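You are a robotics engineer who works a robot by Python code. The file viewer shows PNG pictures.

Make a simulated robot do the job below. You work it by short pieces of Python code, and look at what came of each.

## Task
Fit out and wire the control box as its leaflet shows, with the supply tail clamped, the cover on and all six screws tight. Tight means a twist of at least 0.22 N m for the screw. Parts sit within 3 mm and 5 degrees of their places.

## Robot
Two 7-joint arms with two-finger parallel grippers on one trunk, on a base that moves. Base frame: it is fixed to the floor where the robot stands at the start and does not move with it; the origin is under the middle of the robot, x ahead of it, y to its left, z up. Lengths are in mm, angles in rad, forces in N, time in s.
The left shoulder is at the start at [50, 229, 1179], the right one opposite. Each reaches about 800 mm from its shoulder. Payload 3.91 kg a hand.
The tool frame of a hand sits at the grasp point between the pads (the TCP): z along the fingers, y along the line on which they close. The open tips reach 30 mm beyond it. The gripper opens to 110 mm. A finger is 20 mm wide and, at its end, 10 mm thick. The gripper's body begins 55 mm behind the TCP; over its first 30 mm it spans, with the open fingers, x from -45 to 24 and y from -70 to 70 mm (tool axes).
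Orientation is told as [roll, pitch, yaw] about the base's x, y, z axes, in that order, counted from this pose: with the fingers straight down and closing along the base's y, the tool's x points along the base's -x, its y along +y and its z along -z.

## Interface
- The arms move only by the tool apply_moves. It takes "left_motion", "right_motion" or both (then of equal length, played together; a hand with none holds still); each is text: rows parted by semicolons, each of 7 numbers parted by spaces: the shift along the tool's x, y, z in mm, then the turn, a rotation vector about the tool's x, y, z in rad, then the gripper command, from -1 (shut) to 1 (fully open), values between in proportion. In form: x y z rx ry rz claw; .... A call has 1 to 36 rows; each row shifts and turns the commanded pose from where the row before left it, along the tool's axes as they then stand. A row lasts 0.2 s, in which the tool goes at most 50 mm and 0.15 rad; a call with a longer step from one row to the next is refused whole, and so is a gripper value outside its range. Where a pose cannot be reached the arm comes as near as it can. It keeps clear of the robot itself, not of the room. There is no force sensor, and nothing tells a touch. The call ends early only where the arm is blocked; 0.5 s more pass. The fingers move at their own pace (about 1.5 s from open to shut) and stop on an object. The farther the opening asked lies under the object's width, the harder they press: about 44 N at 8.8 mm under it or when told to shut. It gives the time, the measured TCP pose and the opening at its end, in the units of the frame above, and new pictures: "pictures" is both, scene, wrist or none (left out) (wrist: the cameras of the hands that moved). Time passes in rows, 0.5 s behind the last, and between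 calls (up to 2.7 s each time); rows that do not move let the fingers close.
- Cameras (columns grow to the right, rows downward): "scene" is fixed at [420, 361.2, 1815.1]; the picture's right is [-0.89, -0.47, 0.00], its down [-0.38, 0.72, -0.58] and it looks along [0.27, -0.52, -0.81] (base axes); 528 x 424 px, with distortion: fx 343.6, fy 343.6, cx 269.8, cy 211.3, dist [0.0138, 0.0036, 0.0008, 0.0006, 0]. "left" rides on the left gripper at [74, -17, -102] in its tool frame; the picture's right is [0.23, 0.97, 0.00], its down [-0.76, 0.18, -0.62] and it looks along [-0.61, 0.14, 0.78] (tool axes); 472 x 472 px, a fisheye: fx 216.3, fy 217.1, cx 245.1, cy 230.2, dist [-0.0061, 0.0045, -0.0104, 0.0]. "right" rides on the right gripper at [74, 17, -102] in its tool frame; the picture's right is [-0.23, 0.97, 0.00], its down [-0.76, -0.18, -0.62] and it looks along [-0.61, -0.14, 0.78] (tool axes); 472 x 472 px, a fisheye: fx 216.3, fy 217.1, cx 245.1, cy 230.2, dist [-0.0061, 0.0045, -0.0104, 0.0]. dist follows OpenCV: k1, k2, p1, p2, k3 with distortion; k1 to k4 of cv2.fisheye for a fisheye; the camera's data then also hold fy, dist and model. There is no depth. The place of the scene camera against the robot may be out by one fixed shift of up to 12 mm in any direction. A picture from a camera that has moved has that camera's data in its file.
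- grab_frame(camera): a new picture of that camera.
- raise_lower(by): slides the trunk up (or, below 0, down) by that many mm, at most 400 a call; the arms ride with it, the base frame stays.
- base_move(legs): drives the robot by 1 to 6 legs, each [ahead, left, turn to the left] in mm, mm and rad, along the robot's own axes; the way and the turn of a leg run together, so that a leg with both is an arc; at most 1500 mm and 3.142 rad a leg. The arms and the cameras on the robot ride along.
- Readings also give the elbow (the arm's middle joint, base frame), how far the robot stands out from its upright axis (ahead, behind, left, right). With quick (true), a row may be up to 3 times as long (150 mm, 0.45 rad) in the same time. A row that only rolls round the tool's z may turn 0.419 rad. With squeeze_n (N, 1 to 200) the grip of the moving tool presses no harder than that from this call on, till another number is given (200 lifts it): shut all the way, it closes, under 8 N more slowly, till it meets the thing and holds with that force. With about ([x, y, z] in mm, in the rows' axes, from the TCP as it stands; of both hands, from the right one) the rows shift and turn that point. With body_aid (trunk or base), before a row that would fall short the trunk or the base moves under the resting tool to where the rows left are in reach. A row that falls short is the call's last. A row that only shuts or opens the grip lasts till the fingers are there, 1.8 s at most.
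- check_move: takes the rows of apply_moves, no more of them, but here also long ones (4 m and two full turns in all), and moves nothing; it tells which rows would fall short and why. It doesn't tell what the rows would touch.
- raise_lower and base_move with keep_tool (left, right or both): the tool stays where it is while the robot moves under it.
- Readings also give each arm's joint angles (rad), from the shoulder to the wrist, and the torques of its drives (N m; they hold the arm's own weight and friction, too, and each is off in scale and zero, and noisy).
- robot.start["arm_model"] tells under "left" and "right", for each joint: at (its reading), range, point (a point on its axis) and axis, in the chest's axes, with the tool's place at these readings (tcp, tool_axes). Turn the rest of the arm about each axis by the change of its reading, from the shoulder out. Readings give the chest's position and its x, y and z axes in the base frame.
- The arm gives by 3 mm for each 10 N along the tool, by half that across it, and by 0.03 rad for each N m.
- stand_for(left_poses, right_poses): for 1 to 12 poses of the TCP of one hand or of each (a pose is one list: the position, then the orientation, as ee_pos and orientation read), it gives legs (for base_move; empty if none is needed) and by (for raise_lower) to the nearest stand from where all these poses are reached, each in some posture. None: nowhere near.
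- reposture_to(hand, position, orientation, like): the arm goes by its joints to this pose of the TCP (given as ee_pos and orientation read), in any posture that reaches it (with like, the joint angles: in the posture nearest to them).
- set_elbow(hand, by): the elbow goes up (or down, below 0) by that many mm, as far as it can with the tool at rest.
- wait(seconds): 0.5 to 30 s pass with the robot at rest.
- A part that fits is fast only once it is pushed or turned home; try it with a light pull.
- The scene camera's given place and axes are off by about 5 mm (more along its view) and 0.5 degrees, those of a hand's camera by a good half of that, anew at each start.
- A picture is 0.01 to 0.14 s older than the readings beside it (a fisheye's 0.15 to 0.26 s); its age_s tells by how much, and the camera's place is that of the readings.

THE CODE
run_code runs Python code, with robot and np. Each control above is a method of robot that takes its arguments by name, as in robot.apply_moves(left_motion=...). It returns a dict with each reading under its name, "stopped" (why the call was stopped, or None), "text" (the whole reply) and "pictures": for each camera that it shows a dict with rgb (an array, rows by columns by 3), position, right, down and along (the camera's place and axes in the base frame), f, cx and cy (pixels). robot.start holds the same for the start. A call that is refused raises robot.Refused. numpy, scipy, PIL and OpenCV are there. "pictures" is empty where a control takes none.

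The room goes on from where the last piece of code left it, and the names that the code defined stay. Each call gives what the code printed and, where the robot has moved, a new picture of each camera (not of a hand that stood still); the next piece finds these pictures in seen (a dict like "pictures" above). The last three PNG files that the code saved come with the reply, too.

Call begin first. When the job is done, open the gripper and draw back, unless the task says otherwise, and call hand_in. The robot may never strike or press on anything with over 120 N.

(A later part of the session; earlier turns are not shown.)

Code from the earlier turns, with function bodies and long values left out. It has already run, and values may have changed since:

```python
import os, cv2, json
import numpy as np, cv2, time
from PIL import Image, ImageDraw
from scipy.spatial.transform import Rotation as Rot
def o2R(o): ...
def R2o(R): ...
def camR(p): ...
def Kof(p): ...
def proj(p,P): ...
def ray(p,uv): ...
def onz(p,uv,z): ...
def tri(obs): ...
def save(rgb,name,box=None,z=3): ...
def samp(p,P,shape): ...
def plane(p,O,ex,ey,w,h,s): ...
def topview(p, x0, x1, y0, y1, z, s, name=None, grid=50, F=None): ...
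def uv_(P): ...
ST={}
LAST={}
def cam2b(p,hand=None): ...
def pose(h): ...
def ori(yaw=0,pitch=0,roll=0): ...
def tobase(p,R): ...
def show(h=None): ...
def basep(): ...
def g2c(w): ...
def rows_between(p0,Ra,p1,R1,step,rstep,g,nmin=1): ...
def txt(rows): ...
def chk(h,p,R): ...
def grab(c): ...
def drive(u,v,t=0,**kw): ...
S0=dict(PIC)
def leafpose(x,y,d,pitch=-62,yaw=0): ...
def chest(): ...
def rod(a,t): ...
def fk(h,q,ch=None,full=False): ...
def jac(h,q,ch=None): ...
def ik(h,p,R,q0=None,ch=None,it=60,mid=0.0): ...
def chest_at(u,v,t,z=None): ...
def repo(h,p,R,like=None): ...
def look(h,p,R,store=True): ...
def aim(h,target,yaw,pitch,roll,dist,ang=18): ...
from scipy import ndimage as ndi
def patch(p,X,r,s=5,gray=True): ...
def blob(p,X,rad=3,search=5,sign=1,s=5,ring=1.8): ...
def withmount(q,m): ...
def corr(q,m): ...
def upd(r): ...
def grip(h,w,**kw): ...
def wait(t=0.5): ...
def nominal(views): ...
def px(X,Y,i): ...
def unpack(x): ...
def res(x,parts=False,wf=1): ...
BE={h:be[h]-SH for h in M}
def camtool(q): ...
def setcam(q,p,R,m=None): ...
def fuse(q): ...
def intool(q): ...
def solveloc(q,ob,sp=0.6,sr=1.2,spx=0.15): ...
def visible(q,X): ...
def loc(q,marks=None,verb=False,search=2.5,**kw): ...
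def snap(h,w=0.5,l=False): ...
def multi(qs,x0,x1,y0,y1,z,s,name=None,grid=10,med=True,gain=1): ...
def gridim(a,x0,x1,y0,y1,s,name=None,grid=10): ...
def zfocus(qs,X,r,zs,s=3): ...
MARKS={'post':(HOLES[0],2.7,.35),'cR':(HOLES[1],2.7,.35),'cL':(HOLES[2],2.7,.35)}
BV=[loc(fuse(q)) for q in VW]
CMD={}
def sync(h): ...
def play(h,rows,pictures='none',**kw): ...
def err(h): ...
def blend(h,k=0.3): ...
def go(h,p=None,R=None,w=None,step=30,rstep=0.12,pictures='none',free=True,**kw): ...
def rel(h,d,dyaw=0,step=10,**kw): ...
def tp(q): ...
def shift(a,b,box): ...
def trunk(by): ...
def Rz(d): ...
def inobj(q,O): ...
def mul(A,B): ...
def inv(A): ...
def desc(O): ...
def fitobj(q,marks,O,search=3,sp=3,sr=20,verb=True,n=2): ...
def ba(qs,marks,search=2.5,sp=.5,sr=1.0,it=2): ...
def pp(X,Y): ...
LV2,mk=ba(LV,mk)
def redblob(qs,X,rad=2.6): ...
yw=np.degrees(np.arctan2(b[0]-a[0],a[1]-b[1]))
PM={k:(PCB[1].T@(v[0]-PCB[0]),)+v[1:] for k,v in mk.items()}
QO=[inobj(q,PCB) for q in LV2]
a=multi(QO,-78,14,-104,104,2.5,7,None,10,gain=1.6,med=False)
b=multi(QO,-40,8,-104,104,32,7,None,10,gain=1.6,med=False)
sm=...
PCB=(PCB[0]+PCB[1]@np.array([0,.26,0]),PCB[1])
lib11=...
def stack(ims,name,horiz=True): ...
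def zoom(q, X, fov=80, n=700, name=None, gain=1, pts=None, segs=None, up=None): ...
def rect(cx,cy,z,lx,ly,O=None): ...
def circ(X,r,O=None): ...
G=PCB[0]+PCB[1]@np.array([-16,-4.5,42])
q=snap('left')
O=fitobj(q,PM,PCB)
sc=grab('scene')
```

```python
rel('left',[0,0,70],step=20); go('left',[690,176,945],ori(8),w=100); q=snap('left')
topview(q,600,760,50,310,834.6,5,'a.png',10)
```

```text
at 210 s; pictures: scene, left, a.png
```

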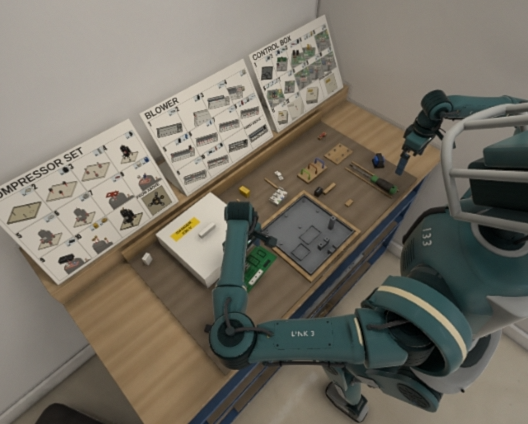

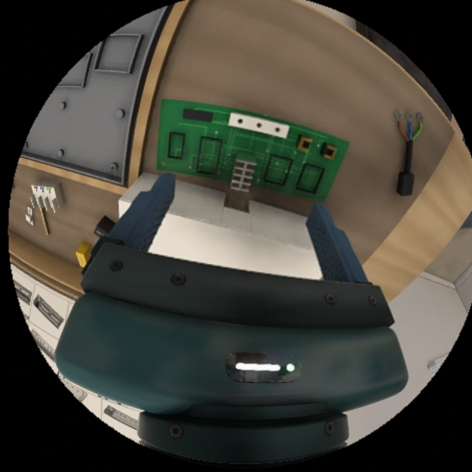

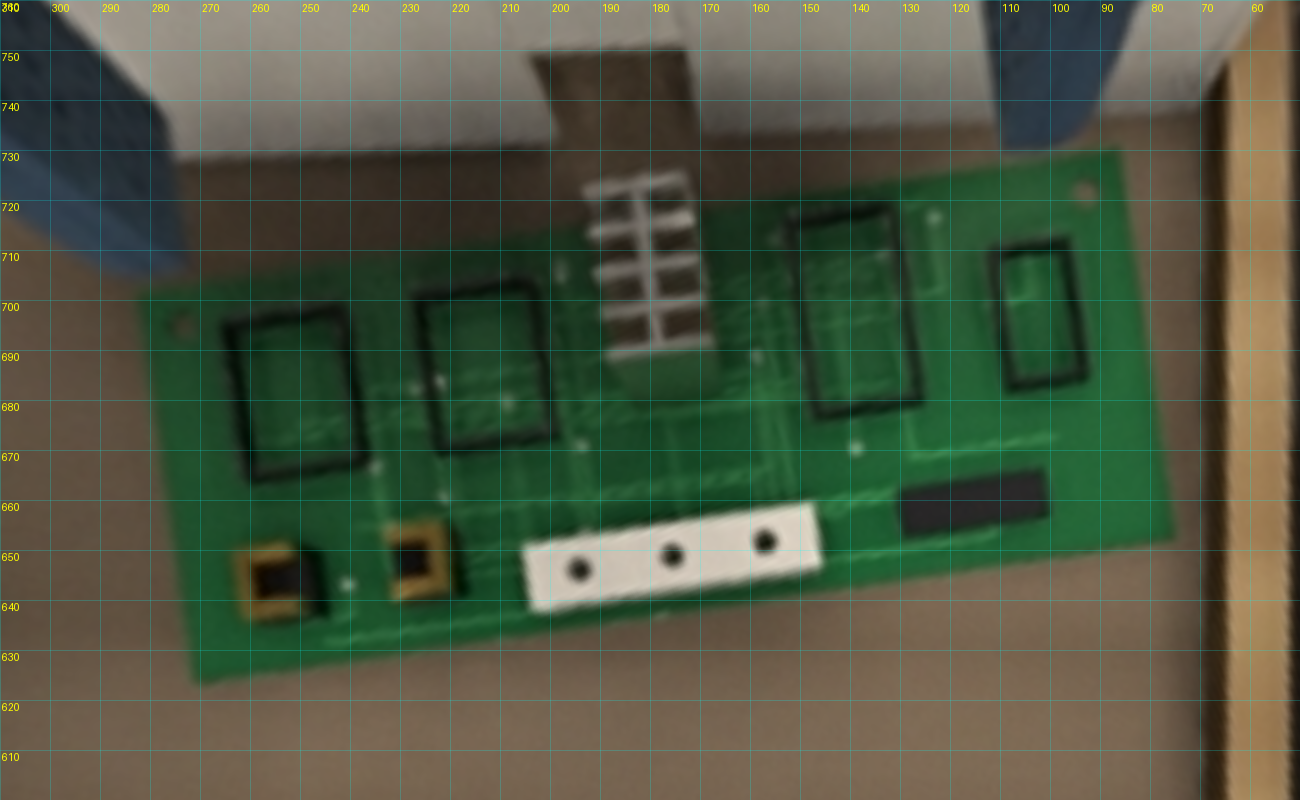

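```python
PCB=fitobj(q,PM,(np.array([708.2,183.3,834.6]),Rz(8.3))); print(desc(PCB)); yw=desc(PCB)[5]; PCB=(np.r_[PCB[0][:2],834.6],Rz(yw))
G=PCB[0]+PCB[1]@np.array([-16,-4.7,42])
go('left',G+[0,0,35],ori(yw),w=36); grip('left',36); go('left',G,step=8); q=snap('left'); O=fitobj(q,PM,PCB); d=desc(mul(inv(O),q['T'])); print(desc(O),d)
if 'loc' in loc(inobj(q,O),PM) and np.abs(d[:2]-[-16,-4.7]).max()<2.5:
    print(grip('left',0,squeeze_n=40)); wait(); print(ST['left_gripper_width'])
    rel('left',[-3,0,15],step=5); q=snap('left'); O=fitobj(q,PM,(O[0]+[-3,0,15],O[1])); H=mul(inv(q['T']),O); print(desc(O),desc(H))
zoom(q,q['T'][0]-[0,0,30],200,900,'a.png',1.4)
```

```text
loc ['d0', 'd1', 'd2', 'd3', 'd4', 'd5', 'd6', 'd7', 'd8', 'd9', 'hL', 'hM', 'hR'] [-0.08 -0.03 -0.01  0.33 -0.83  0.04] res 0.24
[708.16 183.25 834.93  -0.3    0.34   8.39]
loc ['d0', 'd3', 'd4', 'd5', 'd6', 'd7', 'd8', 'd9', 'hL', 'hM', 'hR'] [ 0.    0.   -0.   -0.06  0.06 -0.  ] res 0.21
[708.36 182.74 834.7   -0.13   0.09   8.34] [ -16.2    -3.6    42.5   179.9    -0.02 -179.97]
16.9
16.9
loc ['d0', 'd1', 'd3', 'd4', 'd5', 'd6', 'd7', 'd8', 'd9', 'hL', 'hM', 'hR'] [-0.01  0.01  0.02 -0.35 -0.07 -0.08] res 0.31
[706.57 183.47 848.37  -0.04   0.17   8.51] [ -16.11    5.     42.93 -179.99   -0.1   179.87]
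at 216 s; pictures: scene, left, a.png
```

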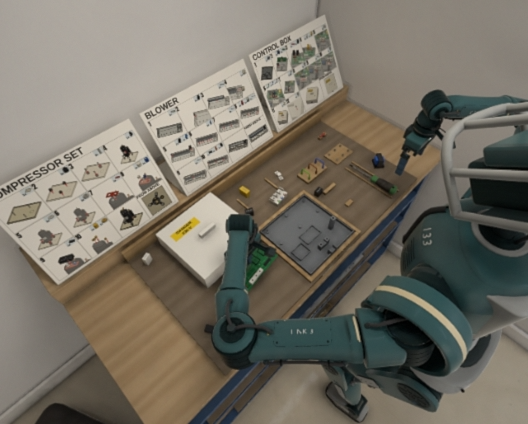

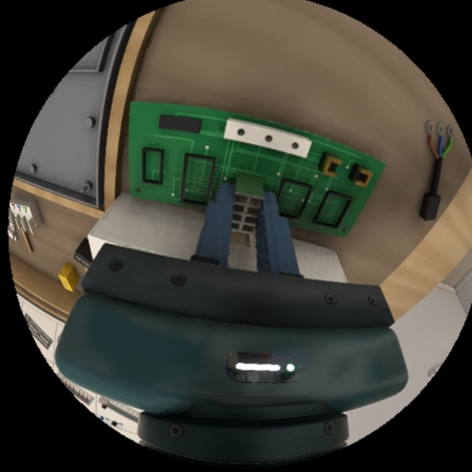

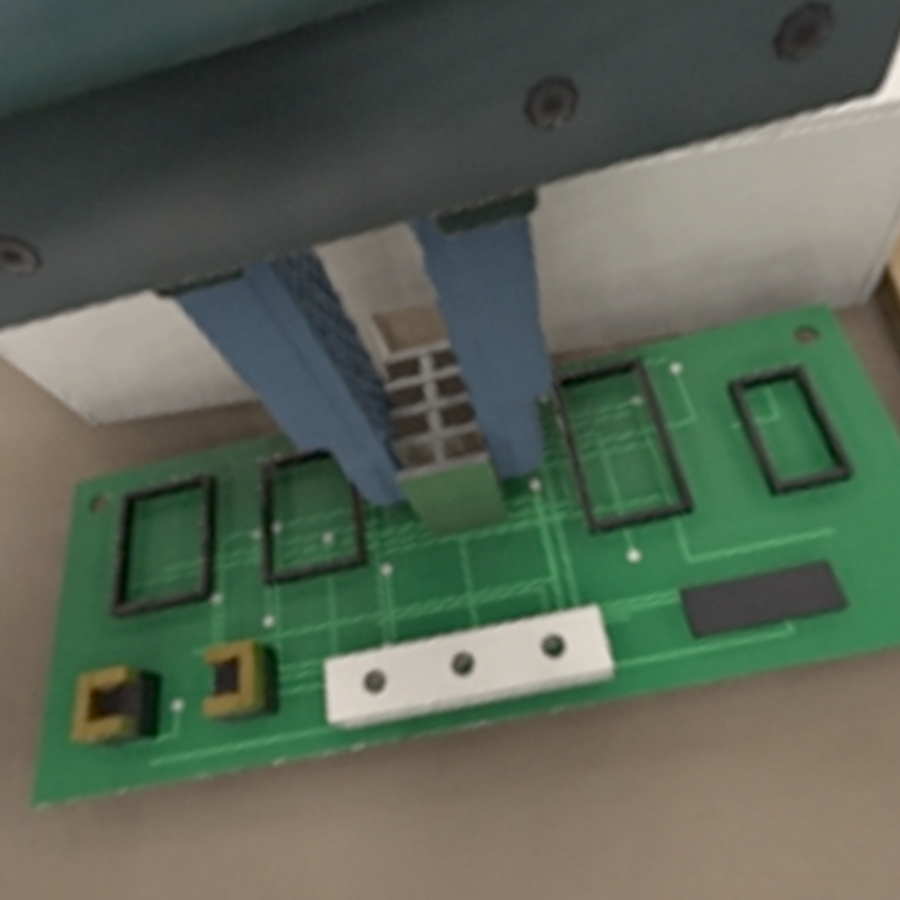

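```python
lib12=r'''
def align(h,H,Ot,marks=None,tol=0.25,rtol=2.5,n=12,zt=1.5,meas=None,verb=True,k=0.85):
    # bring held object (pose H in tool) to world pose Ot
    for i in range(n):
        q=snap(h)
        if meas is None:
            q=loc(q,marks)
            if 'loc' not in q: print('align: no marks'); return q,None
            O=mul(q['T'],H)
        else: O=meas(q)
        e=Ot[0]-O[0]; r=Rot.from_matrix(Ot[1]@O[1].T).as_rotvec()*1000
        ok=np.abs(e[:2]).max()<tol and abs(e[2])<zt and abs(r[2])<rtol and np.abs(r[:2]).max()<max(rtol,5)
        if verb and (i==0 or ok or i==n-1): print('align',i,e.round(2),r.round(1))
        if ok or i==n-1: return q,O
        if np.abs(e).max()>8: print('align: large error',e); return q,None
        p,R=CMD[h]; r=np.where(np.abs(r)>[3,3,min(rtol,3)*.8],r,0); dR=Rot.from_rotvec(r/1000*k).as_matrix(); lev=R@H[0]
        if abs(e[2])<zt*.6: e[2]=0
        go(h,p+k*e+lev-dR@lev,dR@R,free=False,step=5)
'''
exec(lib12); open('lib.py','a').write(lib12)
rel('left',[-5,0,30],step=10); trunk(80)
PCBT=(np.array([738.3,-60.4,844.3]),np.eye(3))
Tt=mul((PCBT[0]+[0,0,105],PCBT[1]),inv(H)); print(Tt[0],chk('left',*Tt))
go('left',Tt[0],Tt[1],step=20); show('left')
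q=snap('left',l=True); O=fitobj(q,PM,mul(q['T'],H)); H=mul(inv(q['T']),O); print(desc(O),desc(H))
q,O=align('left',H,(PCBT[0]+[0,0,105],PCBT[1]))
```

```text
[722.102 -65.353 992.208] every row is in reach
left [723.  -67.6 992. ] rpy [-0.3 -0.4 -0.4] w 16.9 q [ 1.4   0.13 -1.57  1.2  -1.73  1.48 -2.08] el [ 561.  183. 1210.]
loc ['post', 'cR', 'cL'] [-0.22  0.88 -0.    0.3   0.01 -0.5 ] res 0.05
loc ['d0', 'd3', 'd4', 'd5', 'd6', 'd7', 'd8', 'd9', 'hL', 'hM', 'hR'] [ 0.   -0.   -0.01  0.08 -0.1   0.  ] res 0.37
[738.92 -62.38 948.9   -0.42  -0.26  -0.24] [-16.09   4.96  42.9  179.92  -0.18 179.9 ]
align 0 [-0.49  1.8   0.28] [7.2 4.3 4.1]
align 11 [ 0.16  0.32 -0.47] [1.7 3.  3.8]
at 234 s; pictures: scene, right, left
```

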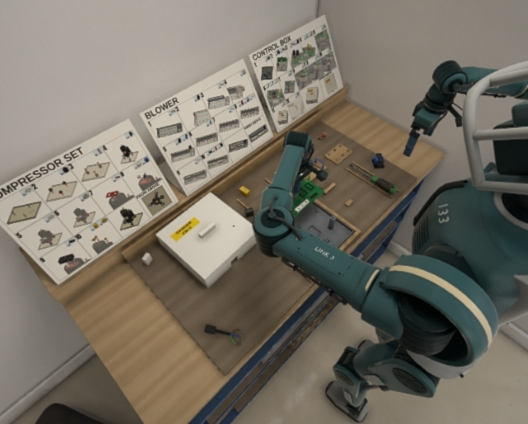

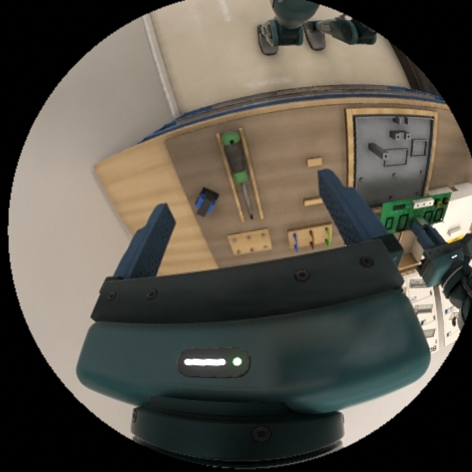

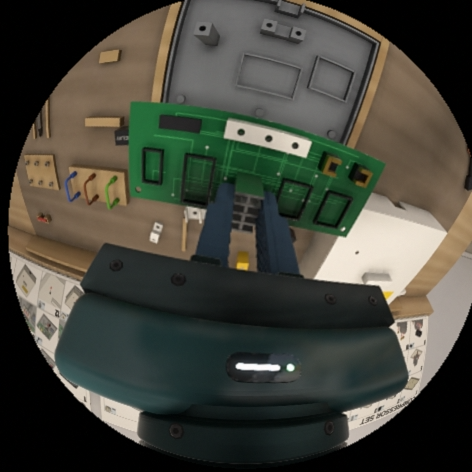

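```python
for q in BV[12:]: print((q['fk'][0]-q['T'][0]).round(1),(1000*Rot.from_matrix(q['fk'][1]@q['T'][1].T).as_rotvec()).round(1))
def st(h):
    q=loc(snap(h)); return np.r_[(q['T'][0]-CMD[h][0]),1000*Rot.from_matrix(q['T'][1]@CMD[h][1].T).as_rotvec()].round(2),ST[h+'_joint angles'],ST['chest position'][2]
print(st('left'))
for k in range(3):
    for d in ([0,0,4],[0,0,-4]):
        rel('left',d,step=1); print(d,st('left'))
for k in range(2):
    for d in (10,-10):
        trunk(d); print('trunk',d,st('left'))
for k in range(2):
    wait(3); print('wait',st('left'))
```

```text
[-1.   0.1 -0.3] [0.6 1.1 0.7]
[-1.1 -0.4 -0.7] [-0.5  2.3 -0.2]
[-1.3 -0.9 -0.9] [-0.   2.9 -0.1]
[-1.1 -0.7 -0.4] [-0.8  0.3  0.1]
[ 0.2 -0.6  0.6] [-1.  -1.2 -0.7]
[-1.6  0.3  0.2] [ 0.1 -0.4  0.9]
[ 0.8  0.5 -0.3] [ 1.2  0.2 -0.5]
[ 1.1  0.2 -0.5] [-0.5 -0.6 -1.7]
[ 1.6  0.6 -0.2] [ 1.4 -0.1  1.7]
[ 0.9  0.6 -0.2] [-1.1 -0.   1.1]
[-0.5  0.6  1.7] [ 0.3 -1.2 -0. ]
[-0.6  1.3  1.2] [1.3 0.1 1.2]
(array([ 0.07, -1.04,  0.43, -1.17, -1.09, -2.83]), [1.396, 0.129, -1.571, 1.203, -1.73, 1.485, -2.079], 1264.1)
[0, 0, 4] (array([ 0.37, -0.48, -0.16, -1.92, -0.62, -1.82]), [1.401, 0.131, -1.567, 1.206, -1.724, 1.491, -2.079], 1264.1)
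[0, 0, -4] (array([ 1.07, -0.51,  0.37, -1.67, -0.41, -3.49]), [1.396, 0.129, -1.571, 1.199, -1.728, 1.485, -2.082], 1264.1)
[0, 0, 4] (array([ 0.91, -0.61,  1.25, -1.11, -1.51, -3.23]), [1.403, 0.131, -1.567, 1.204, -1.724, 1.492, -2.08], 1264.1)
[0, 0, -4] (array([ 1.49,  0.36,  1.13, -0.93,  0.59, -3.14]), [1.398, 0.131, -1.571, 1.201, -1.728, 1.487, -2.082], 1264.1)
[0, 0, 4] (array([ 1.94, -0.3 ,  0.41, -1.4 ,  0.25, -2.91]), [1.403, 0.129, -1.567, 1.199, -1.723, 1.492, -2.084], 1264.1)
[0, 0, -4] (array([ 0.45,  0.72,  0.95, -0.24,  0.21, -2.71]), [1.398, 0.134, -1.571, 1.208, -1.728, 1.485, -2.08], 1264.1)
trunk 10 (array([ 0.49,  0.83,  1.32, -1.63,  0.12, -3.17]), [1.401, 0.134, -1.581, 1.206, -1.721, 1.48, -2.079], 1274.3)
trunk -10 (array([ 0.7 ,  0.9 ,  0.95, -0.49, -0.18, -2.77]), [1.4, 0.134, -1.58, 1.204, -1.723, 1.478, -2.08], 1266.5)
trunk 10 (array([ 0.37,  0.52,  0.77,  0.13, -0.52, -3.24]), [1.403, 0.134, -1.581, 1.206, -1.719, 1.48, -2.08], 1274.4)
trunk -10 (array([ 0.95,  0.68,  1.37, -0.51, -0.8 , -2.77]), [1.403, 0.133, -1.581, 1.204, -1.717, 1.478, -2.08], 1264.6)
wait (array([ 0.82,  0.72,  1.38, -0.54, -0.71, -2.73]), [1.403, 0.133, -1.581, 1.204, -1.717, 1.478, -2.08], 1264.6)
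wait (array([ 0.81,  0.72,  1.36, -0.52, -0.71, -2.75]), [1.403, 0.133, -1.581, 1.204, -1.717, 1.478, -2.08], 1264.6)
at 257 s; pictures: scene
```

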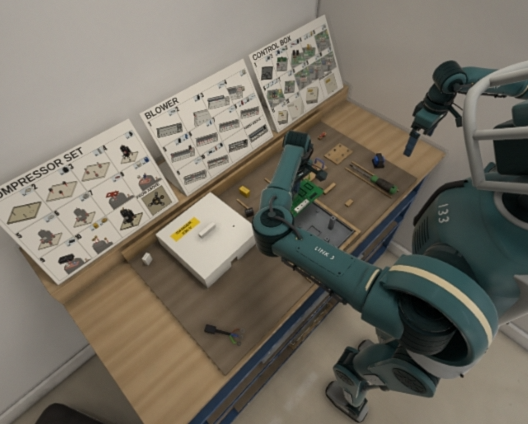

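```python
q,O=align('left',H,(PCBT[0]+[0,0,105],PCBT[1]),tol=.3,rtol=3,n=20)
trunk(-(O[0][2]-PCBT[0][2]-14)); q=snap('left'); O=mul(q['T'],H); print(desc(O),err('left'))
pins=[np.array([738.3,-60.4+s_*91.2,842.3]) for s_ in(1,-1)]
stack([zoom(q,p_+[0,0,8],45,600,None,1.5,segs=[[p_,p_+[0,0,9]],circ([0,s_*91.2,0],2.6,O)]) for p_,s_ in zip(pins,(1,-1))],'a.png')
```

```text
align 0 [-0.69 -1.51 -1.38] [1.  2.6 3.5]
align 19 [-0.8  -0.07 -0.4 ] [ 4.8  1.7 -0.2]
[740.05 -59.76 858.27  -0.27  -0.09   0.04] [ 1.268  2.336  1.14  -2.075 -4.099  0.663]
at 277 s; pictures: scene, right, left, a.png
```

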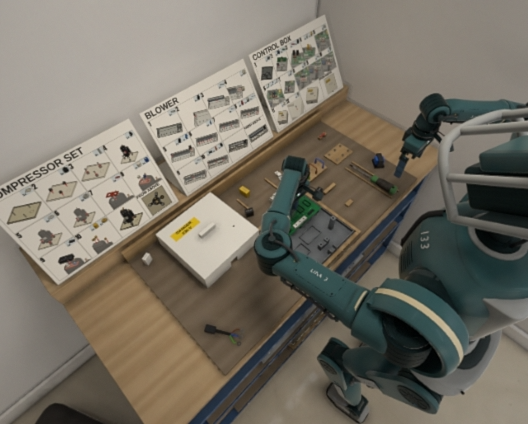

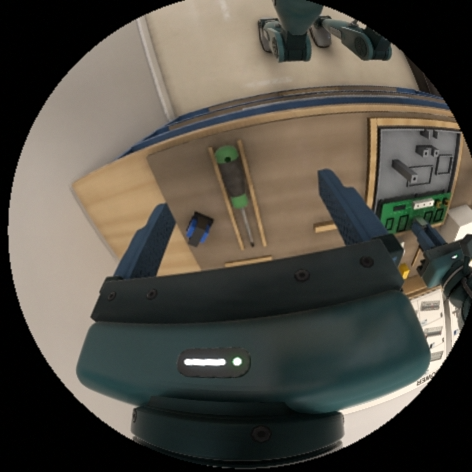

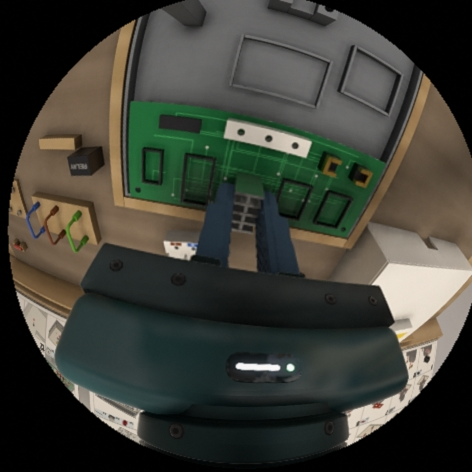

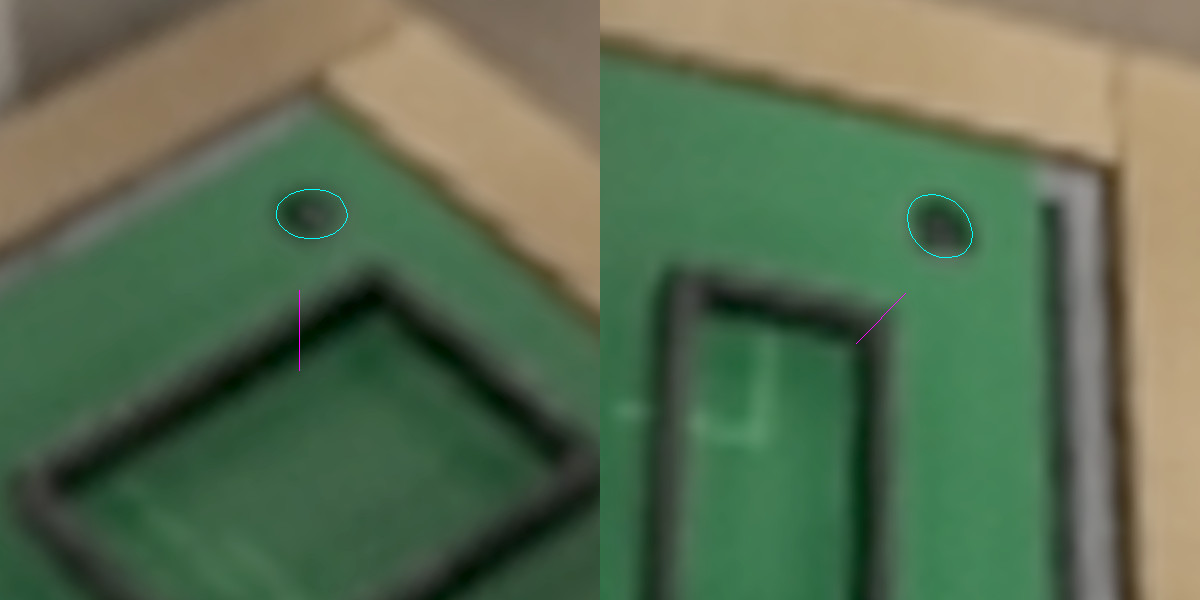

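```python
pR,RR=np.array([590,-215,985.]),ori(35,0)
print(chk('right',pR,RR)); go('right',pR,RR)
def measR(_=None):
    r=loc(snap('right',0)); p,R=pose('left'); O=fitobj(r,PM,mul((p+BE['left'],R),H),verb=False,sp=1,sr=2); LAST['rq']=r; return O
wait()
r=snap('right',l=True); print(desc(fitobj(r,PM,O,sp=1,sr=2)),desc(measR()))
zoom(r,[690,-60,850],260,900,'a.png',1.4)
```

```text
every row is in reach
loc ['post', 'cL'] [ 0.01 -0.15 -0.41 -0.63 -0.09  0.04] res 0.11
loc ['d4'] [ 0.05  0.02  0.05  0.03 -0.05 -0.02] res 0.0
[739.42 -60.36 857.3   -0.31  -0.05   0.05] [739.29 -60.53 857.47  -0.28  -0.11   0.04]
at 281 s; pictures: scene, right, a.png
```

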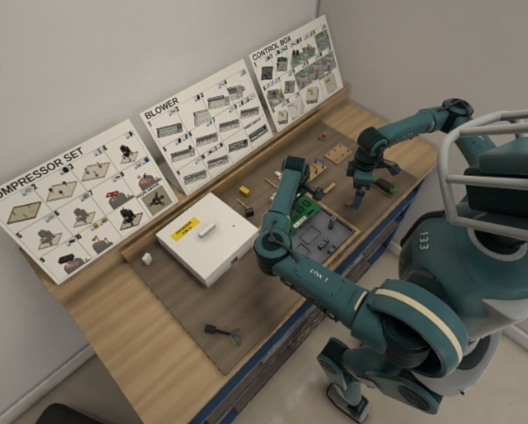

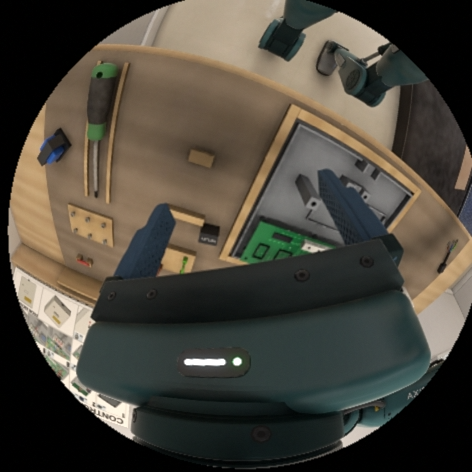

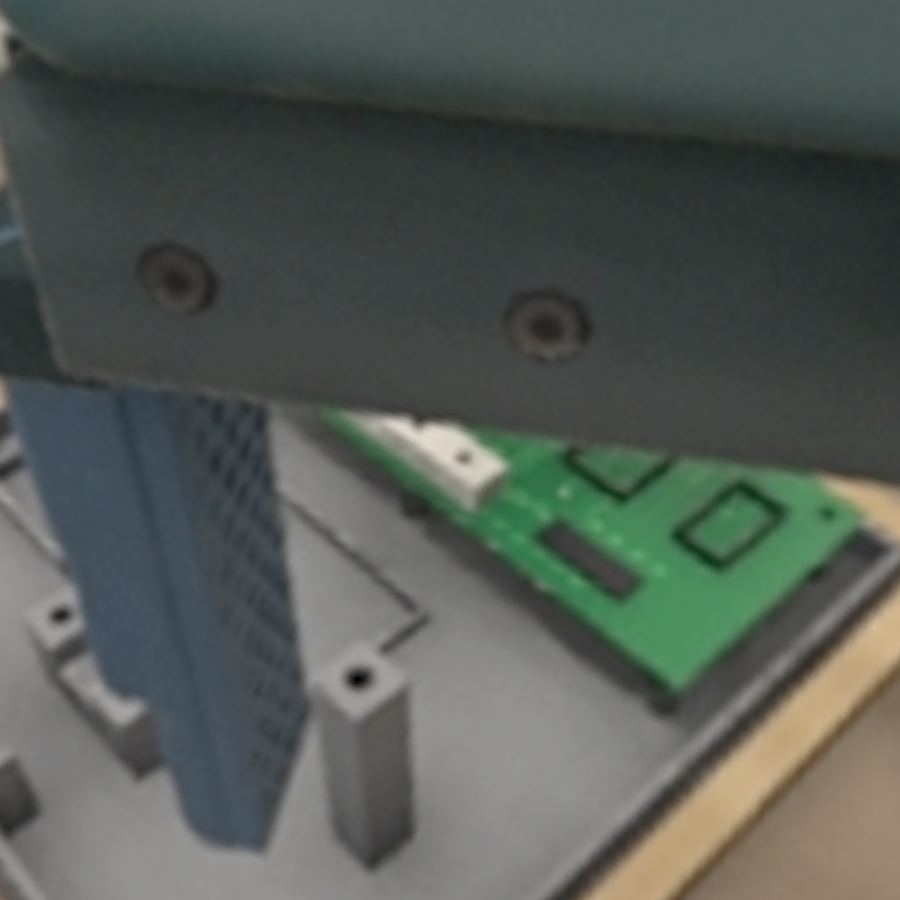

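```python
go('right',[520,-330,1000],ori(0))
trunk(65)
Ot=(PCBT[0]+[0,0,79],PCBT[1]); q=snap('left',l=True)
q,O=align('left',H,Ot,tol=.3,rtol=4,n=30,k=.6,zt=3)
lib13=r'''
def sink(h,H,z,steps,stop=2.0,marks=None,verb=True):
    # lower by trunk; report object's height against the commanded one
    off=None
    for d in steps:
        trunk(-d); q=snap(h,0)
        if marks is not None: q=loc(q,marks)
        O=mul(q['T'],H); e=q['T'][0]-CMD[h][0]
        if off is None: off=e.copy()
        if verb: print('sink',d,desc(O)-np.r_[z,0,0,0],'lag',(e-off).round(1),'tq',np.round(ST[h+'_joint torques'][:4],1))
        if (e-off)[2]>stop: break
    return q,O
'''
exec(lib13); open('lib.py','a').write(lib13)
q,O=sink('left',H,PCBT[0],[O[0][2]-PCBT[0][2]-14,4,3,3,3,3,3],stop=2.5)
stack([zoom(q,p_+[0,0,8],45,600,None,1.5,segs=[[p_,p_+[0,0,9]],circ([0,s_*91.2,0],2.6,O)]) for p_,s_ in zip(pins,(1,-1))],'a.png')
```

```text
loc ['post', 'cR', 'cL'] [-0.45  0.12 -0.66 -0.18 -0.44 -0.42] res 0.1
align 0 [-1.35 -0.16 -0.54] [ 5.   2.4 -0.1]
align 29 [ 0.11 -0.82 -0.04] [ 0.6 -7.3  1.2]
sink 65.03829395466335 [-0.36  1.43 14.01 -0.01  0.39 -0.05] lag [0. 0. 0.] tq [15.8 -1.9  5.  -0.1]
sink 4 [ 0.57  0.75 10.31 -0.04  0.39 -0.01] lag [ 0.9 -0.7  0.3] tq [16.2 -1.1  5.2 -0.2]
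sink 3 [ 1.09  0.41  7.57 -0.03  0.41 -0.05] lag [ 1.5 -1.   0.6] tq [16.6 -1.2  5.2  0.1]
sink 3 [-0.43  0.6   4.25 -0.    0.4  -0.04] lag [-0.1 -0.8  0.2] tq [16.2 -1.6  5.2  0.2]
sink 3 [-0.53  1.48  2.18  0.01  0.38  0.11] lag [-0.2 -0.   1.2] tq [16.  -1.8  5.1 -0.1]
sink 3 [ 0.07 -0.43  0.38 -0.06  0.27 -0.02] lag [ 0.3 -1.8  2.3] tq [13.9 -1.2  3.7  0.3]
sink 3 [ 0.01 -0.45  0.38 -0.06  0.28 -0.02] lag [ 0.3 -1.9  5.3] tq [11.2 -0.9  2.7 -0.1]
at 319 s; pictures: scene, right, left, a.png
```

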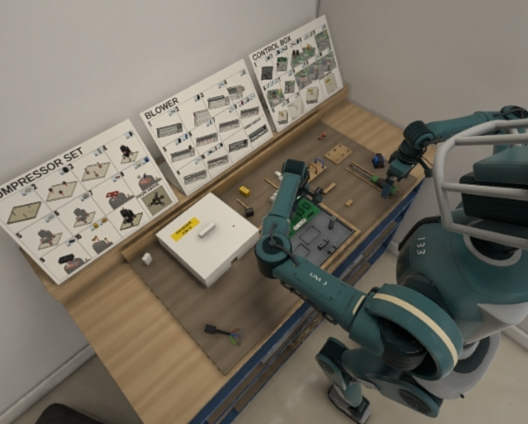

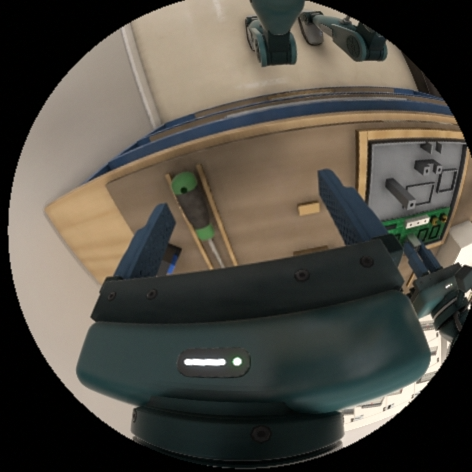

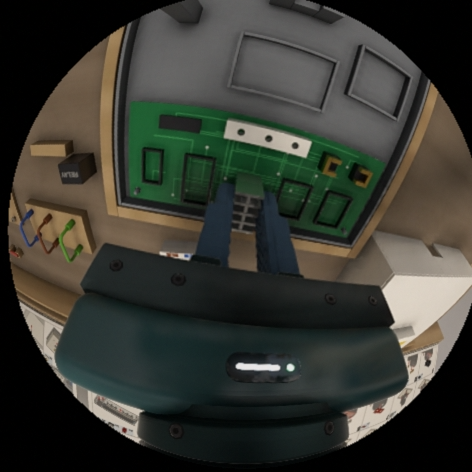

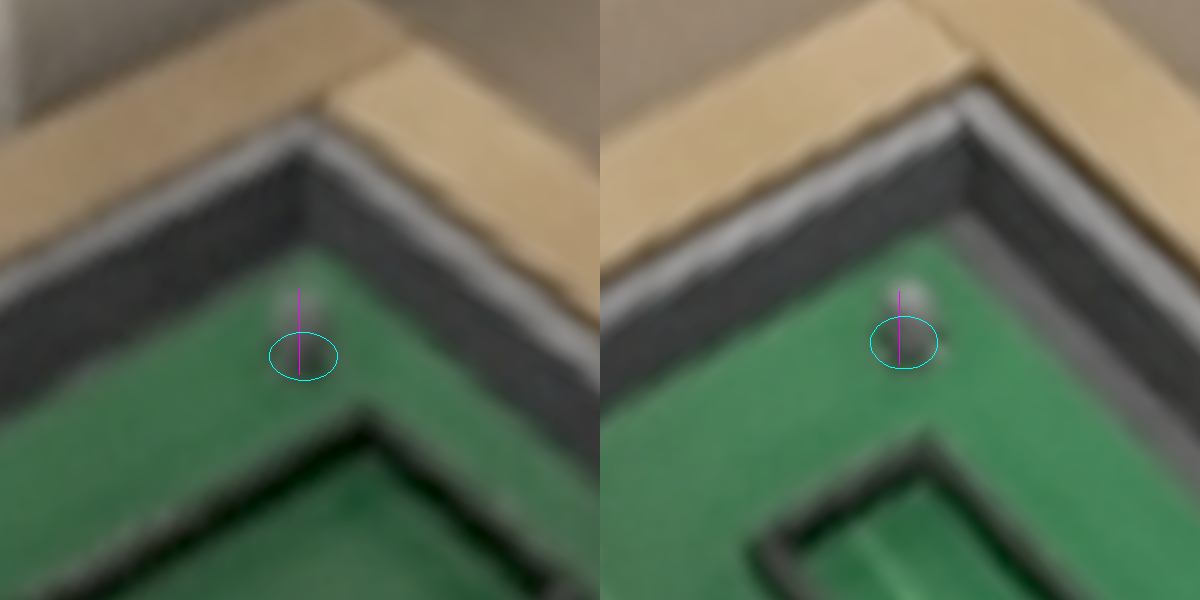

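```python
q,O=sink('left',H,PCBT[0],[3,-4,-4,-2,-2],stop=20)
q=snap('left'); print(desc(mul(inv(q['T']),fitobj(q,PM,O))))
```

```text
sink 3 [ 0.01 -0.45  0.38 -0.06  0.28 -0.02] lag [0. 0. 0.] tq [ 9.5 -1.   0.9 -0. ]
sink -4 [ 0.02 -0.46  0.38 -0.07  0.27 -0.02] lag [ 0. -0. -4.] tq [12.4 -1.1  3.3 -0.4]
sink -4 [-0.05 -0.38  0.38 -0.07  0.27 -0.02] lag [-0.1  0.1 -8. ] tq [15.6 -1.2  4.5 -0.1]
sink -2 [ 0.96  0.36  0.16 -0.07  0.2   0.06] lag [  0.9   0.8 -10.2] tq [17.8 -1.   5.7  0.5]
sink -2 [ 0.36  1.49  2.79 -0.11 -0.02 -0.07] lag [ 0.1  2.  -9.7] tq [17.9 -1.4  6.2  0.6]
loc ['d0', 'd1', 'd3', 'd4', 'd5', 'd6', 'd7', 'd8', 'd9', 'hL', 'hM', 'hR'] [ 0.    0.   -0.01 -0.13  0.05 -0.02] res 0.31
[-16.15   4.99  42.98 179.91  -0.06 179.89]
at 323 s; pictures: scene, right
```

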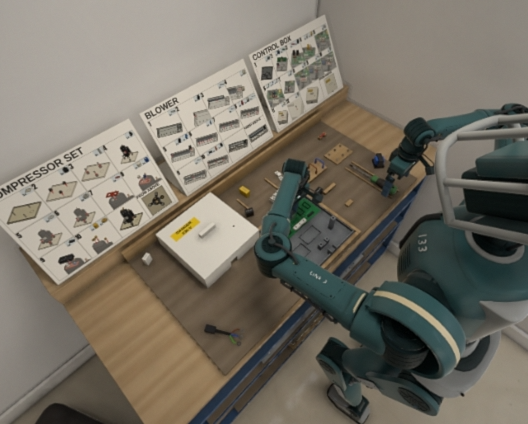

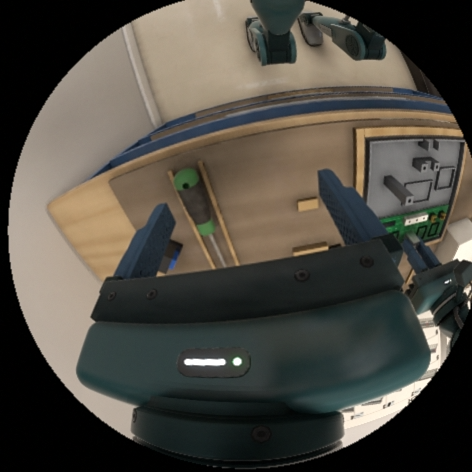

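```python
qu=snap('left'); trunk(-6); qd=snap('left')
print('frames',shift(qu,qd,(225,30,405,110)),'wood',shift(qu,qd,(30,130,100,250)),'pcb',shift(qu,qd,(140,110,200,190)),desc(mul(qd['T'],H)))
stack([zoom(x,pins[1]+[0,0,8],45,600,None,1.5) for x in(qu,qd)],'a.png')
```

```text
frames [-0.01 -0.01] wood [-1.17  1.56] pcb [-0.03 -0.01] [738.4  -59.99 844.7   -0.06   0.36   0.05]
at 325 s; pictures: scene, right, a.png
```

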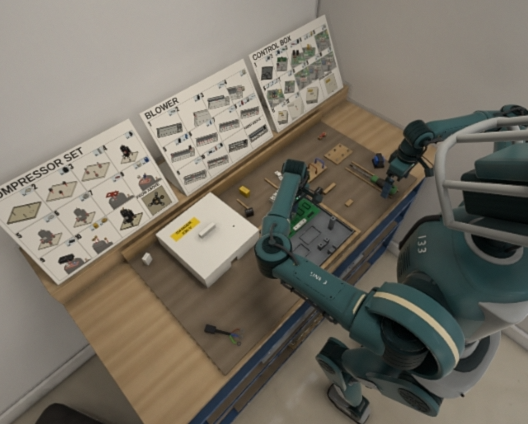

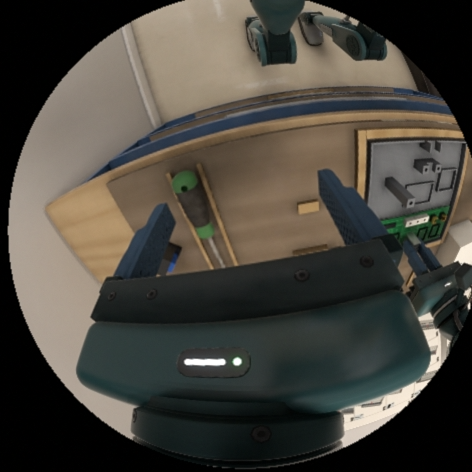

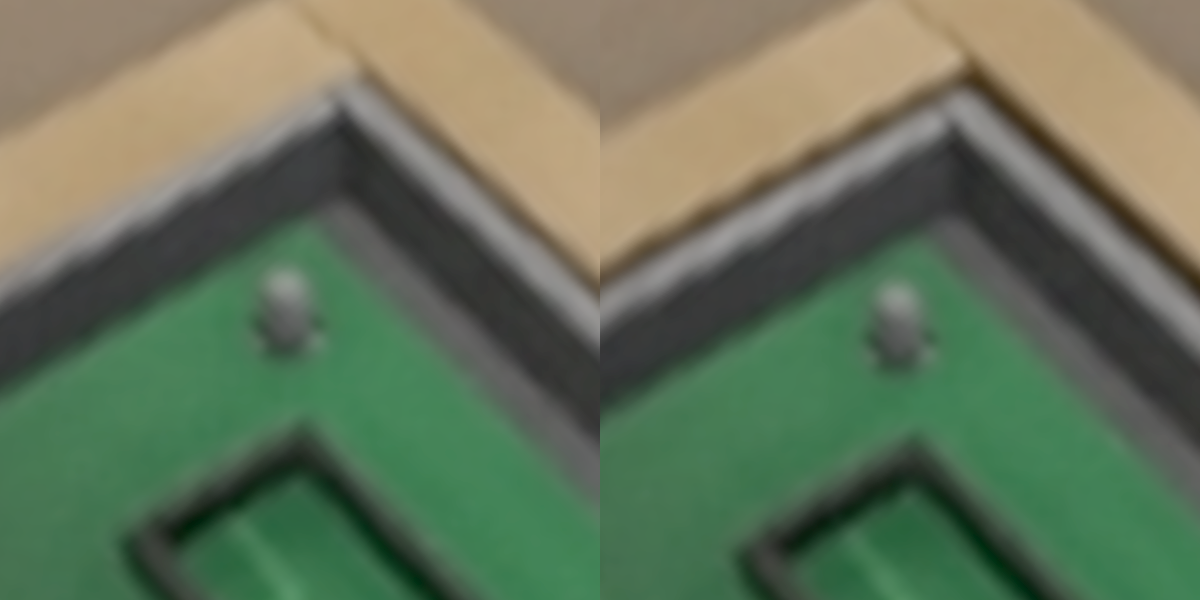

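```python
trunk(2); grip('left',36); rel('left',[0,0,60],step=15); go('left',[690,-65,975],ori(0),w=110)
q=snap('left'); BOX=fitobj(q,MARKS,(np.zeros(3),np.eye(3)),sp=1,sr=3); print(desc(mul(BOX,(np.array([645,-60.4,840]),np.eye(3)))))
print(desc(mul(inv(BOX),fitobj(q,PM,PCBT))))
BV2=[q]
for yw_,p_ in((-35,[690,-80,960]),(60,[680,-40,960]),(120,[640,-40,960])):
    go('left',p_,ori(yw_)); BV2.append(snap('left')); print(desc(mul(inv(fitobj(BV2[-1],MARKS,BOX,sp=1,sr=3,verb=False)),fitobj(BV2[-1],PM,PCBT,verb=False))))
go('left',[560,250,1020],ori(0)); print(ST['chest position'])
TV=[]
for p_,yw_ in(([690,-490,935],0),([660,-480,935],-45),([650,-470,935],-135),([620,-490,940],-200)):
    t=chk('right',p_,ori(yw_)); 
    if not t.startswith('every'): print(t); break
    go('right',p_,ori(yw_)); TV.append(snap('right')); show('right')
stack([zoom(x,[657,-495,850],100,450,None,1.8) for x in TV],'a.png')
```

```text
loc ['post', 'cR', 'cL'] [ 0.02 -0.03  0.05  0.06 -0.01 -0.28] res 0.05
[644.8  -60.86 839.54  -0.04   0.     0.08]
loc ['d0', 'd1', 'd4', 'd5', 'd6', 'd7', 'd8', 'd9', 'hL', 'hM', 'hR'] [ 0.01 -0.01 -0.01  0.05  0.1  -0.07] res 0.33
[738.59 -60.74 844.83  -0.35  -0.    -0.08]
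[738.51 -60.24 844.88   0.1    0.24   0.04]
[739.02 -60.51 844.78  -0.19  -0.17  -0.17]
[738.6  -60.19 844.02  -0.03   0.34  -0.  ]
[179.9, -125.4, 1157.4]
right [ 687.1 -491.2  931.7] rpy [ 0.3 -0.1  0. ] w 109.9 q [ 1.37  1.18 -1.41  1.51 -1.64  1.53 -2.8 ] el [ 397. -575. 1134.]
right [ 658.8 -482.   931.8] rpy [ -0.2  -0.2 -44.9] w 109.9 q [ 1.33  1.26 -1.38  1.66 -1.65  1.54 -1.95] el [ 380. -581. 1135.]
right [ 650.1 -470.8  933.5] rpy [  -0.2   -0.2 -135.3] w 109.9 q [ 1.28  1.27 -1.34  1.72 -1.66  1.55 -0.33] el [ 372. -586. 1134.]
right [ 619.7 -491.7  938.9] rpy [ -0.1   0.  159.9] w 109.9 q [ 1.22  1.39 -1.28  1.8  -1.64  1.53  0.77] el [ 338. -595. 1140.]
at 353 s; pictures: scene, right, left, a.png
```

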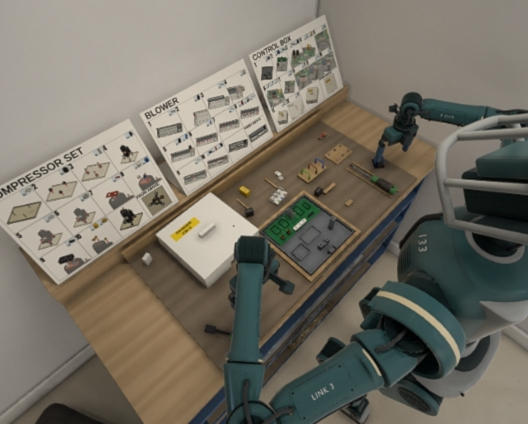

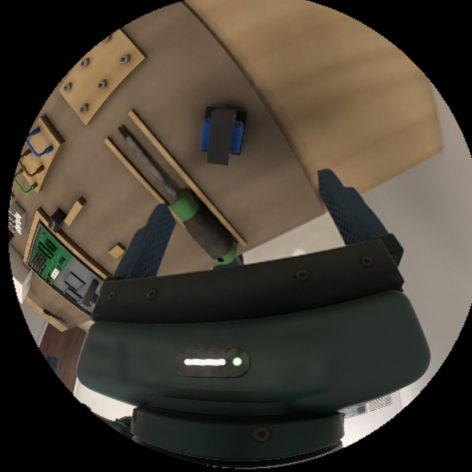

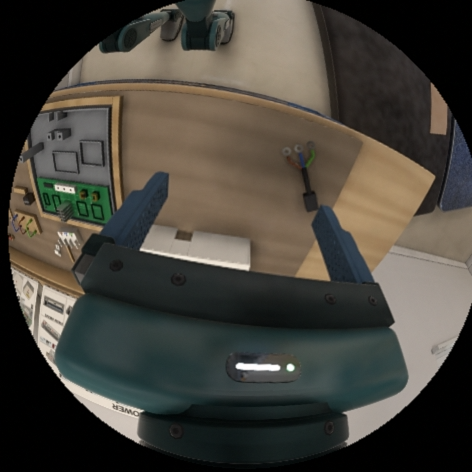

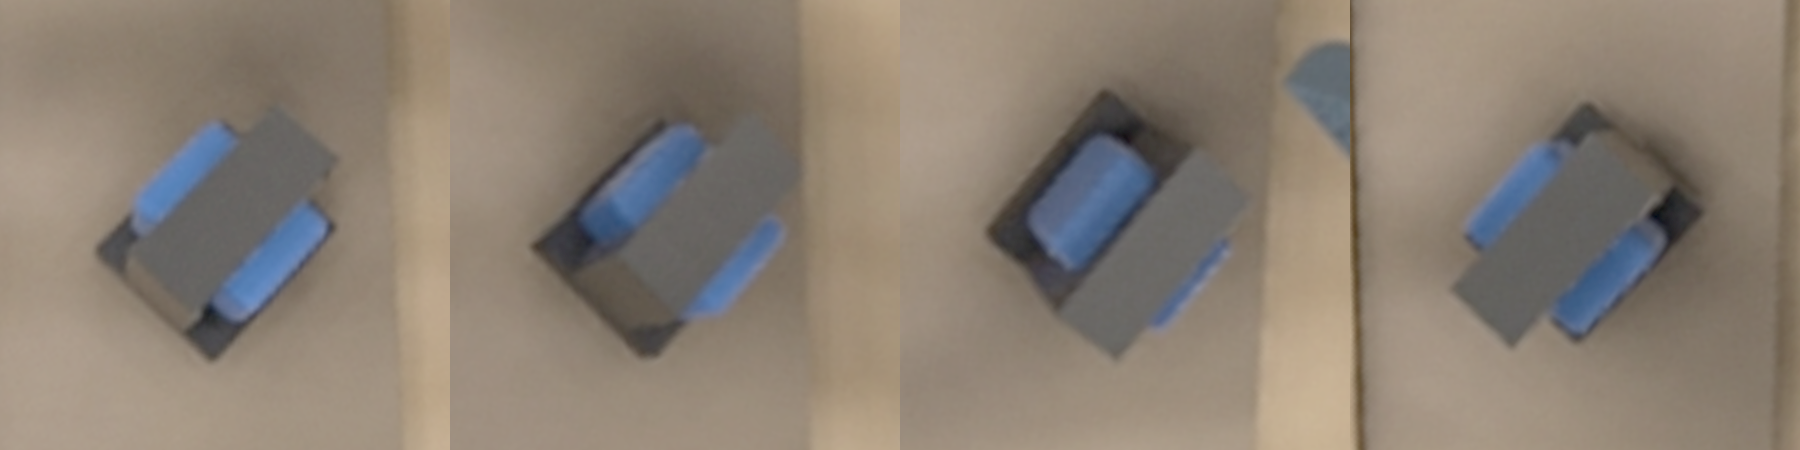

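```python
lib14=r'''
from scipy.optimize import minimize
def logim(q):
    if '_L' not in q: q['_L']=cv2.GaussianBlur(np.log(q['rgb'].astype(np.float32)+12),(0,0),0.5)
    return q['_L']
def sampL(q,P):
    uv=proj(q,P).astype(np.float32); L=logim(q)
    return np.stack([ndi.map_coordinates(L[...,c],[uv[:,1],uv[:,0]],order=1,mode='nearest') for c in range(3)],1)
def edgescore(q,segs,d=0.6,n=12,trim=.12):
    A=[];B=[]
    for a,b in segs:
        t=np.linspace(trim,1-trim,n)[:,None]; P=a+(b-a)*t; v=(a+b)/2-q['position']; nn=np.cross(b-a,v); nn/=np.linalg.norm(nn)
        A.append(P+d*nn); B.append(P-d*nn)
    S=sampL(q,np.vstack(A+B)).reshape(2,len(segs),n,3); D=(S[0]-S[1]).mean(1)
    return np.linalg.norm(D,axis=1)
def rsegs(x,which=(0,1,2,3)):
    P=rect(0,0,0,x[3],x[4],(np.array([x[0],x[1],x[5]]),Rz(x[2]))); return [(P[i],P[i+1]) for i in which]
def fitrect(qs,x0,free=(0,1,2,3,4,5),which=(0,1,2,3),ds=(1.5,0.7)):
    # x = cx,cy,yaw,lx,ly,z ; edges 0:+x 1:-y 2:-x 3:+y
    x=np.array(x0,float); fr=list(free); scl=np.array([1,1,3,1.5,1.5,2])[fr]
    for d in ds:
        def f(p):
            y=x.copy(); y[fr]+=p*scl; s=rsegs(y,which); return -sum(np.sqrt(edgescore(q,s,d)+.02).sum() for q in qs)
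        so=minimize(f,np.zeros(len(fr)),method='Nelder-Mead',options=dict(initial_simplex=np.vstack([np.zeros(len(fr)),np.eye(len(fr))*d*.6]),xatol=.02,fatol=1e-4,maxiter=1500)); x[fr]+=so.x*scl
    return x
def rpts(x): return rect(0,0,0,x[3],x[4],(np.array([x[0],x[1],x[5]]),Rz(x[2])))
def unz(i,X,Y,n,v): return proj(v['src'],v['position']+ray(v,(X,Y))[0]*200)[0]
'''
exec(lib14); open('lib.py','a').write(lib14)
def zpx(q,X,fov,n,xy):
    zoom(q,X,fov,n); v=LAST['v']; return proj(q,v['position']+ray(v,xy)[0]*200)[0]
cs=[[(275,106),(747-450,113),(1197-900,146),(1605-1350,130)],[(338,158),(803-450,160),(1252-900,194),(1671-1350,190)],[(203,305),(683-450,318),(1119-900,360),(1513-1350,350)],[(141,245),(621-450,254),(1056-900,310),(1452-1350,290)]]
Pc=np.array([tri([(q,zpx(q,[657,-495,850],100,450,c[i])) for i,q in enumerate(TV)])[0] for c in cs]); print(Pc)
d=(Pc[0]+Pc[1]-Pc[2]-Pc[3])/2; c=Pc.mean(0)
xt=fitrect(TV,[c[0],c[1],np.degrees(np.arctan2(d[1],d[0])),np.linalg.norm(d),np.linalg.norm(Pc[0]-Pc[1]),c[2]]); print(xt)
xb=np.r_[xt[:3],44,38.5,832.6]; xb2=xb.copy(); xb2[5]=837
stack([zoom(x,[657,-495,850],80,450,None,1.8,segs=[rpts(xt),rpts(xb)]) for x in TV],'a.png')
```

```text
[[ 678.357 -504.153  868.019]
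 [ 667.654 -516.93   869.107]
 [ 634.863 -487.169  872.528]
 [ 646.688 -474.607  871.592]]
[ 656.228 -494.488  -41.821   43.427   17.629  871.171]
at 353 s; pictures: a.png
```

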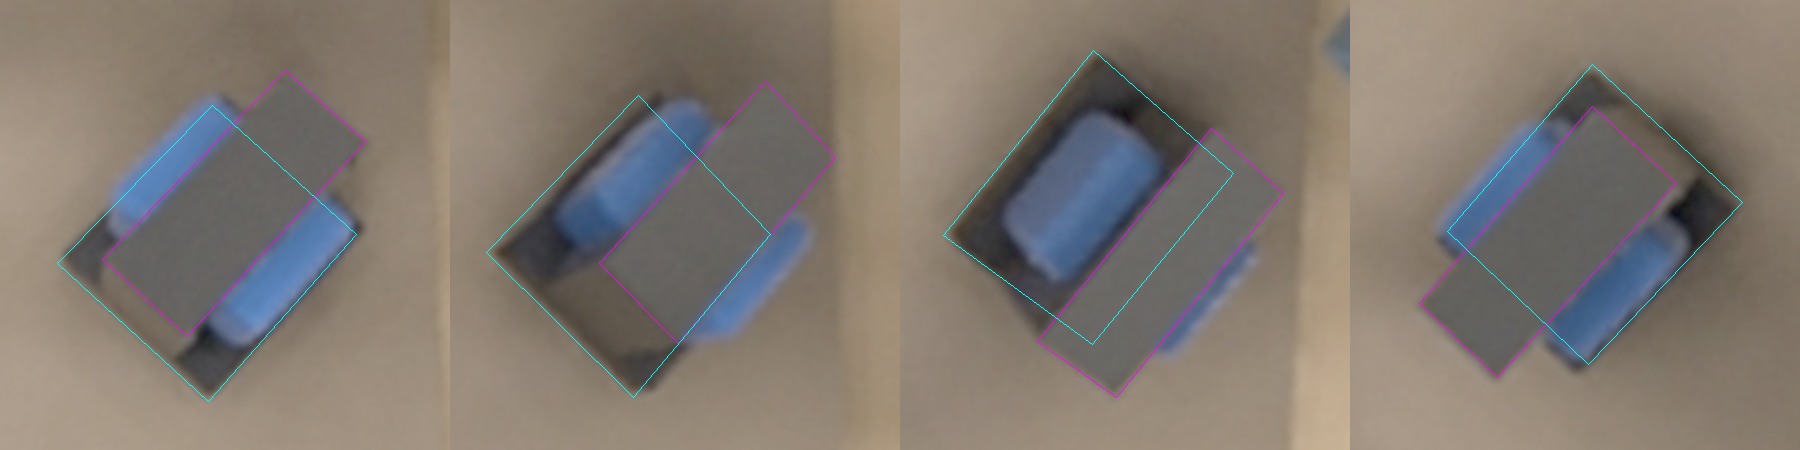

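```python
lib15=r'''
def toolrect(q,x):
    # world rectangle -> pose of its centre
    return np.array([x[0],x[1],x[5]]),Rz(x[2])
def align(h,H,Ot,marks=None,tol=0.3,rtol=8,n=20,zt=2.5,meas=None,verb=1,k=0.7):
    for i in range(n):
        q=snap(h)
        if meas is None:
            q=loc(q,marks,sp=1.2,sr=[1.2,1.2,2.5])
            if 'loc' not in q: print('align: no marks'); return q,None
            O=mul(q['T'],H)
        else: O=meas(q)
        e=Ot[0]-O[0]; r=Rot.from_matrix(Ot[1]@O[1].T).as_rotvec()*1000
        ok=np.abs(e[:2]).max()<tol*(1+.04*i) and abs(e[2])<zt and abs(r[2])<rtol and np.abs(r[:2]).max()<max(rtol,8)
        if verb>1 or (verb and (i==0 or ok or i==n-1)): print('align',i,e.round(2),r.round(1))
        if ok or i==n-1: return q,O
        if np.abs(e).max()>8: print('align: large error',e); return q,None
        p,R=CMD[h]; r=np.where(np.abs(r)>np.array([8,8,rtol])*(.5 if i==0 else .9),r,0); kk=1 if i==0 or np.abs(e).max()>1.5 else k
        dR=Rot.from_rotvec(r/1000*kk).as_matrix(); lev=R@H[0]
        if abs(e[2])<zt*.6: e[2]=0
        go(h,p+kk*e+lev-dR@lev,dR@R,free=False,step=5)
'''
exec(lib15); open('lib.py','a').write(lib15)
yw=xt[2]-90; G=np.array([xt[0],xt[1],xt[5]-17+30])
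go('right',G+[0,0,45],ori(yw),w=62); go('right',G,step=8); q=snap('right')
x1=fitrect([q],xt,free=(0,1,2),ds=(1.,.7)); print(x1,tp(q))
zoom(q,G-[0,0,25],100,600,'a.png',1.8,segs=[rpts(x1),rpts(np.r_[x1[:3],xb[3:]])],up=-q['T'][1][:,0])
```

```text
[ 656.44  -494.914  -42.769   43.427   17.629  871.171] [ 655.97 -495.37  883.63   -0.19   -0.19 -131.93]
at 358 s; pictures: scene, right, a.png
```

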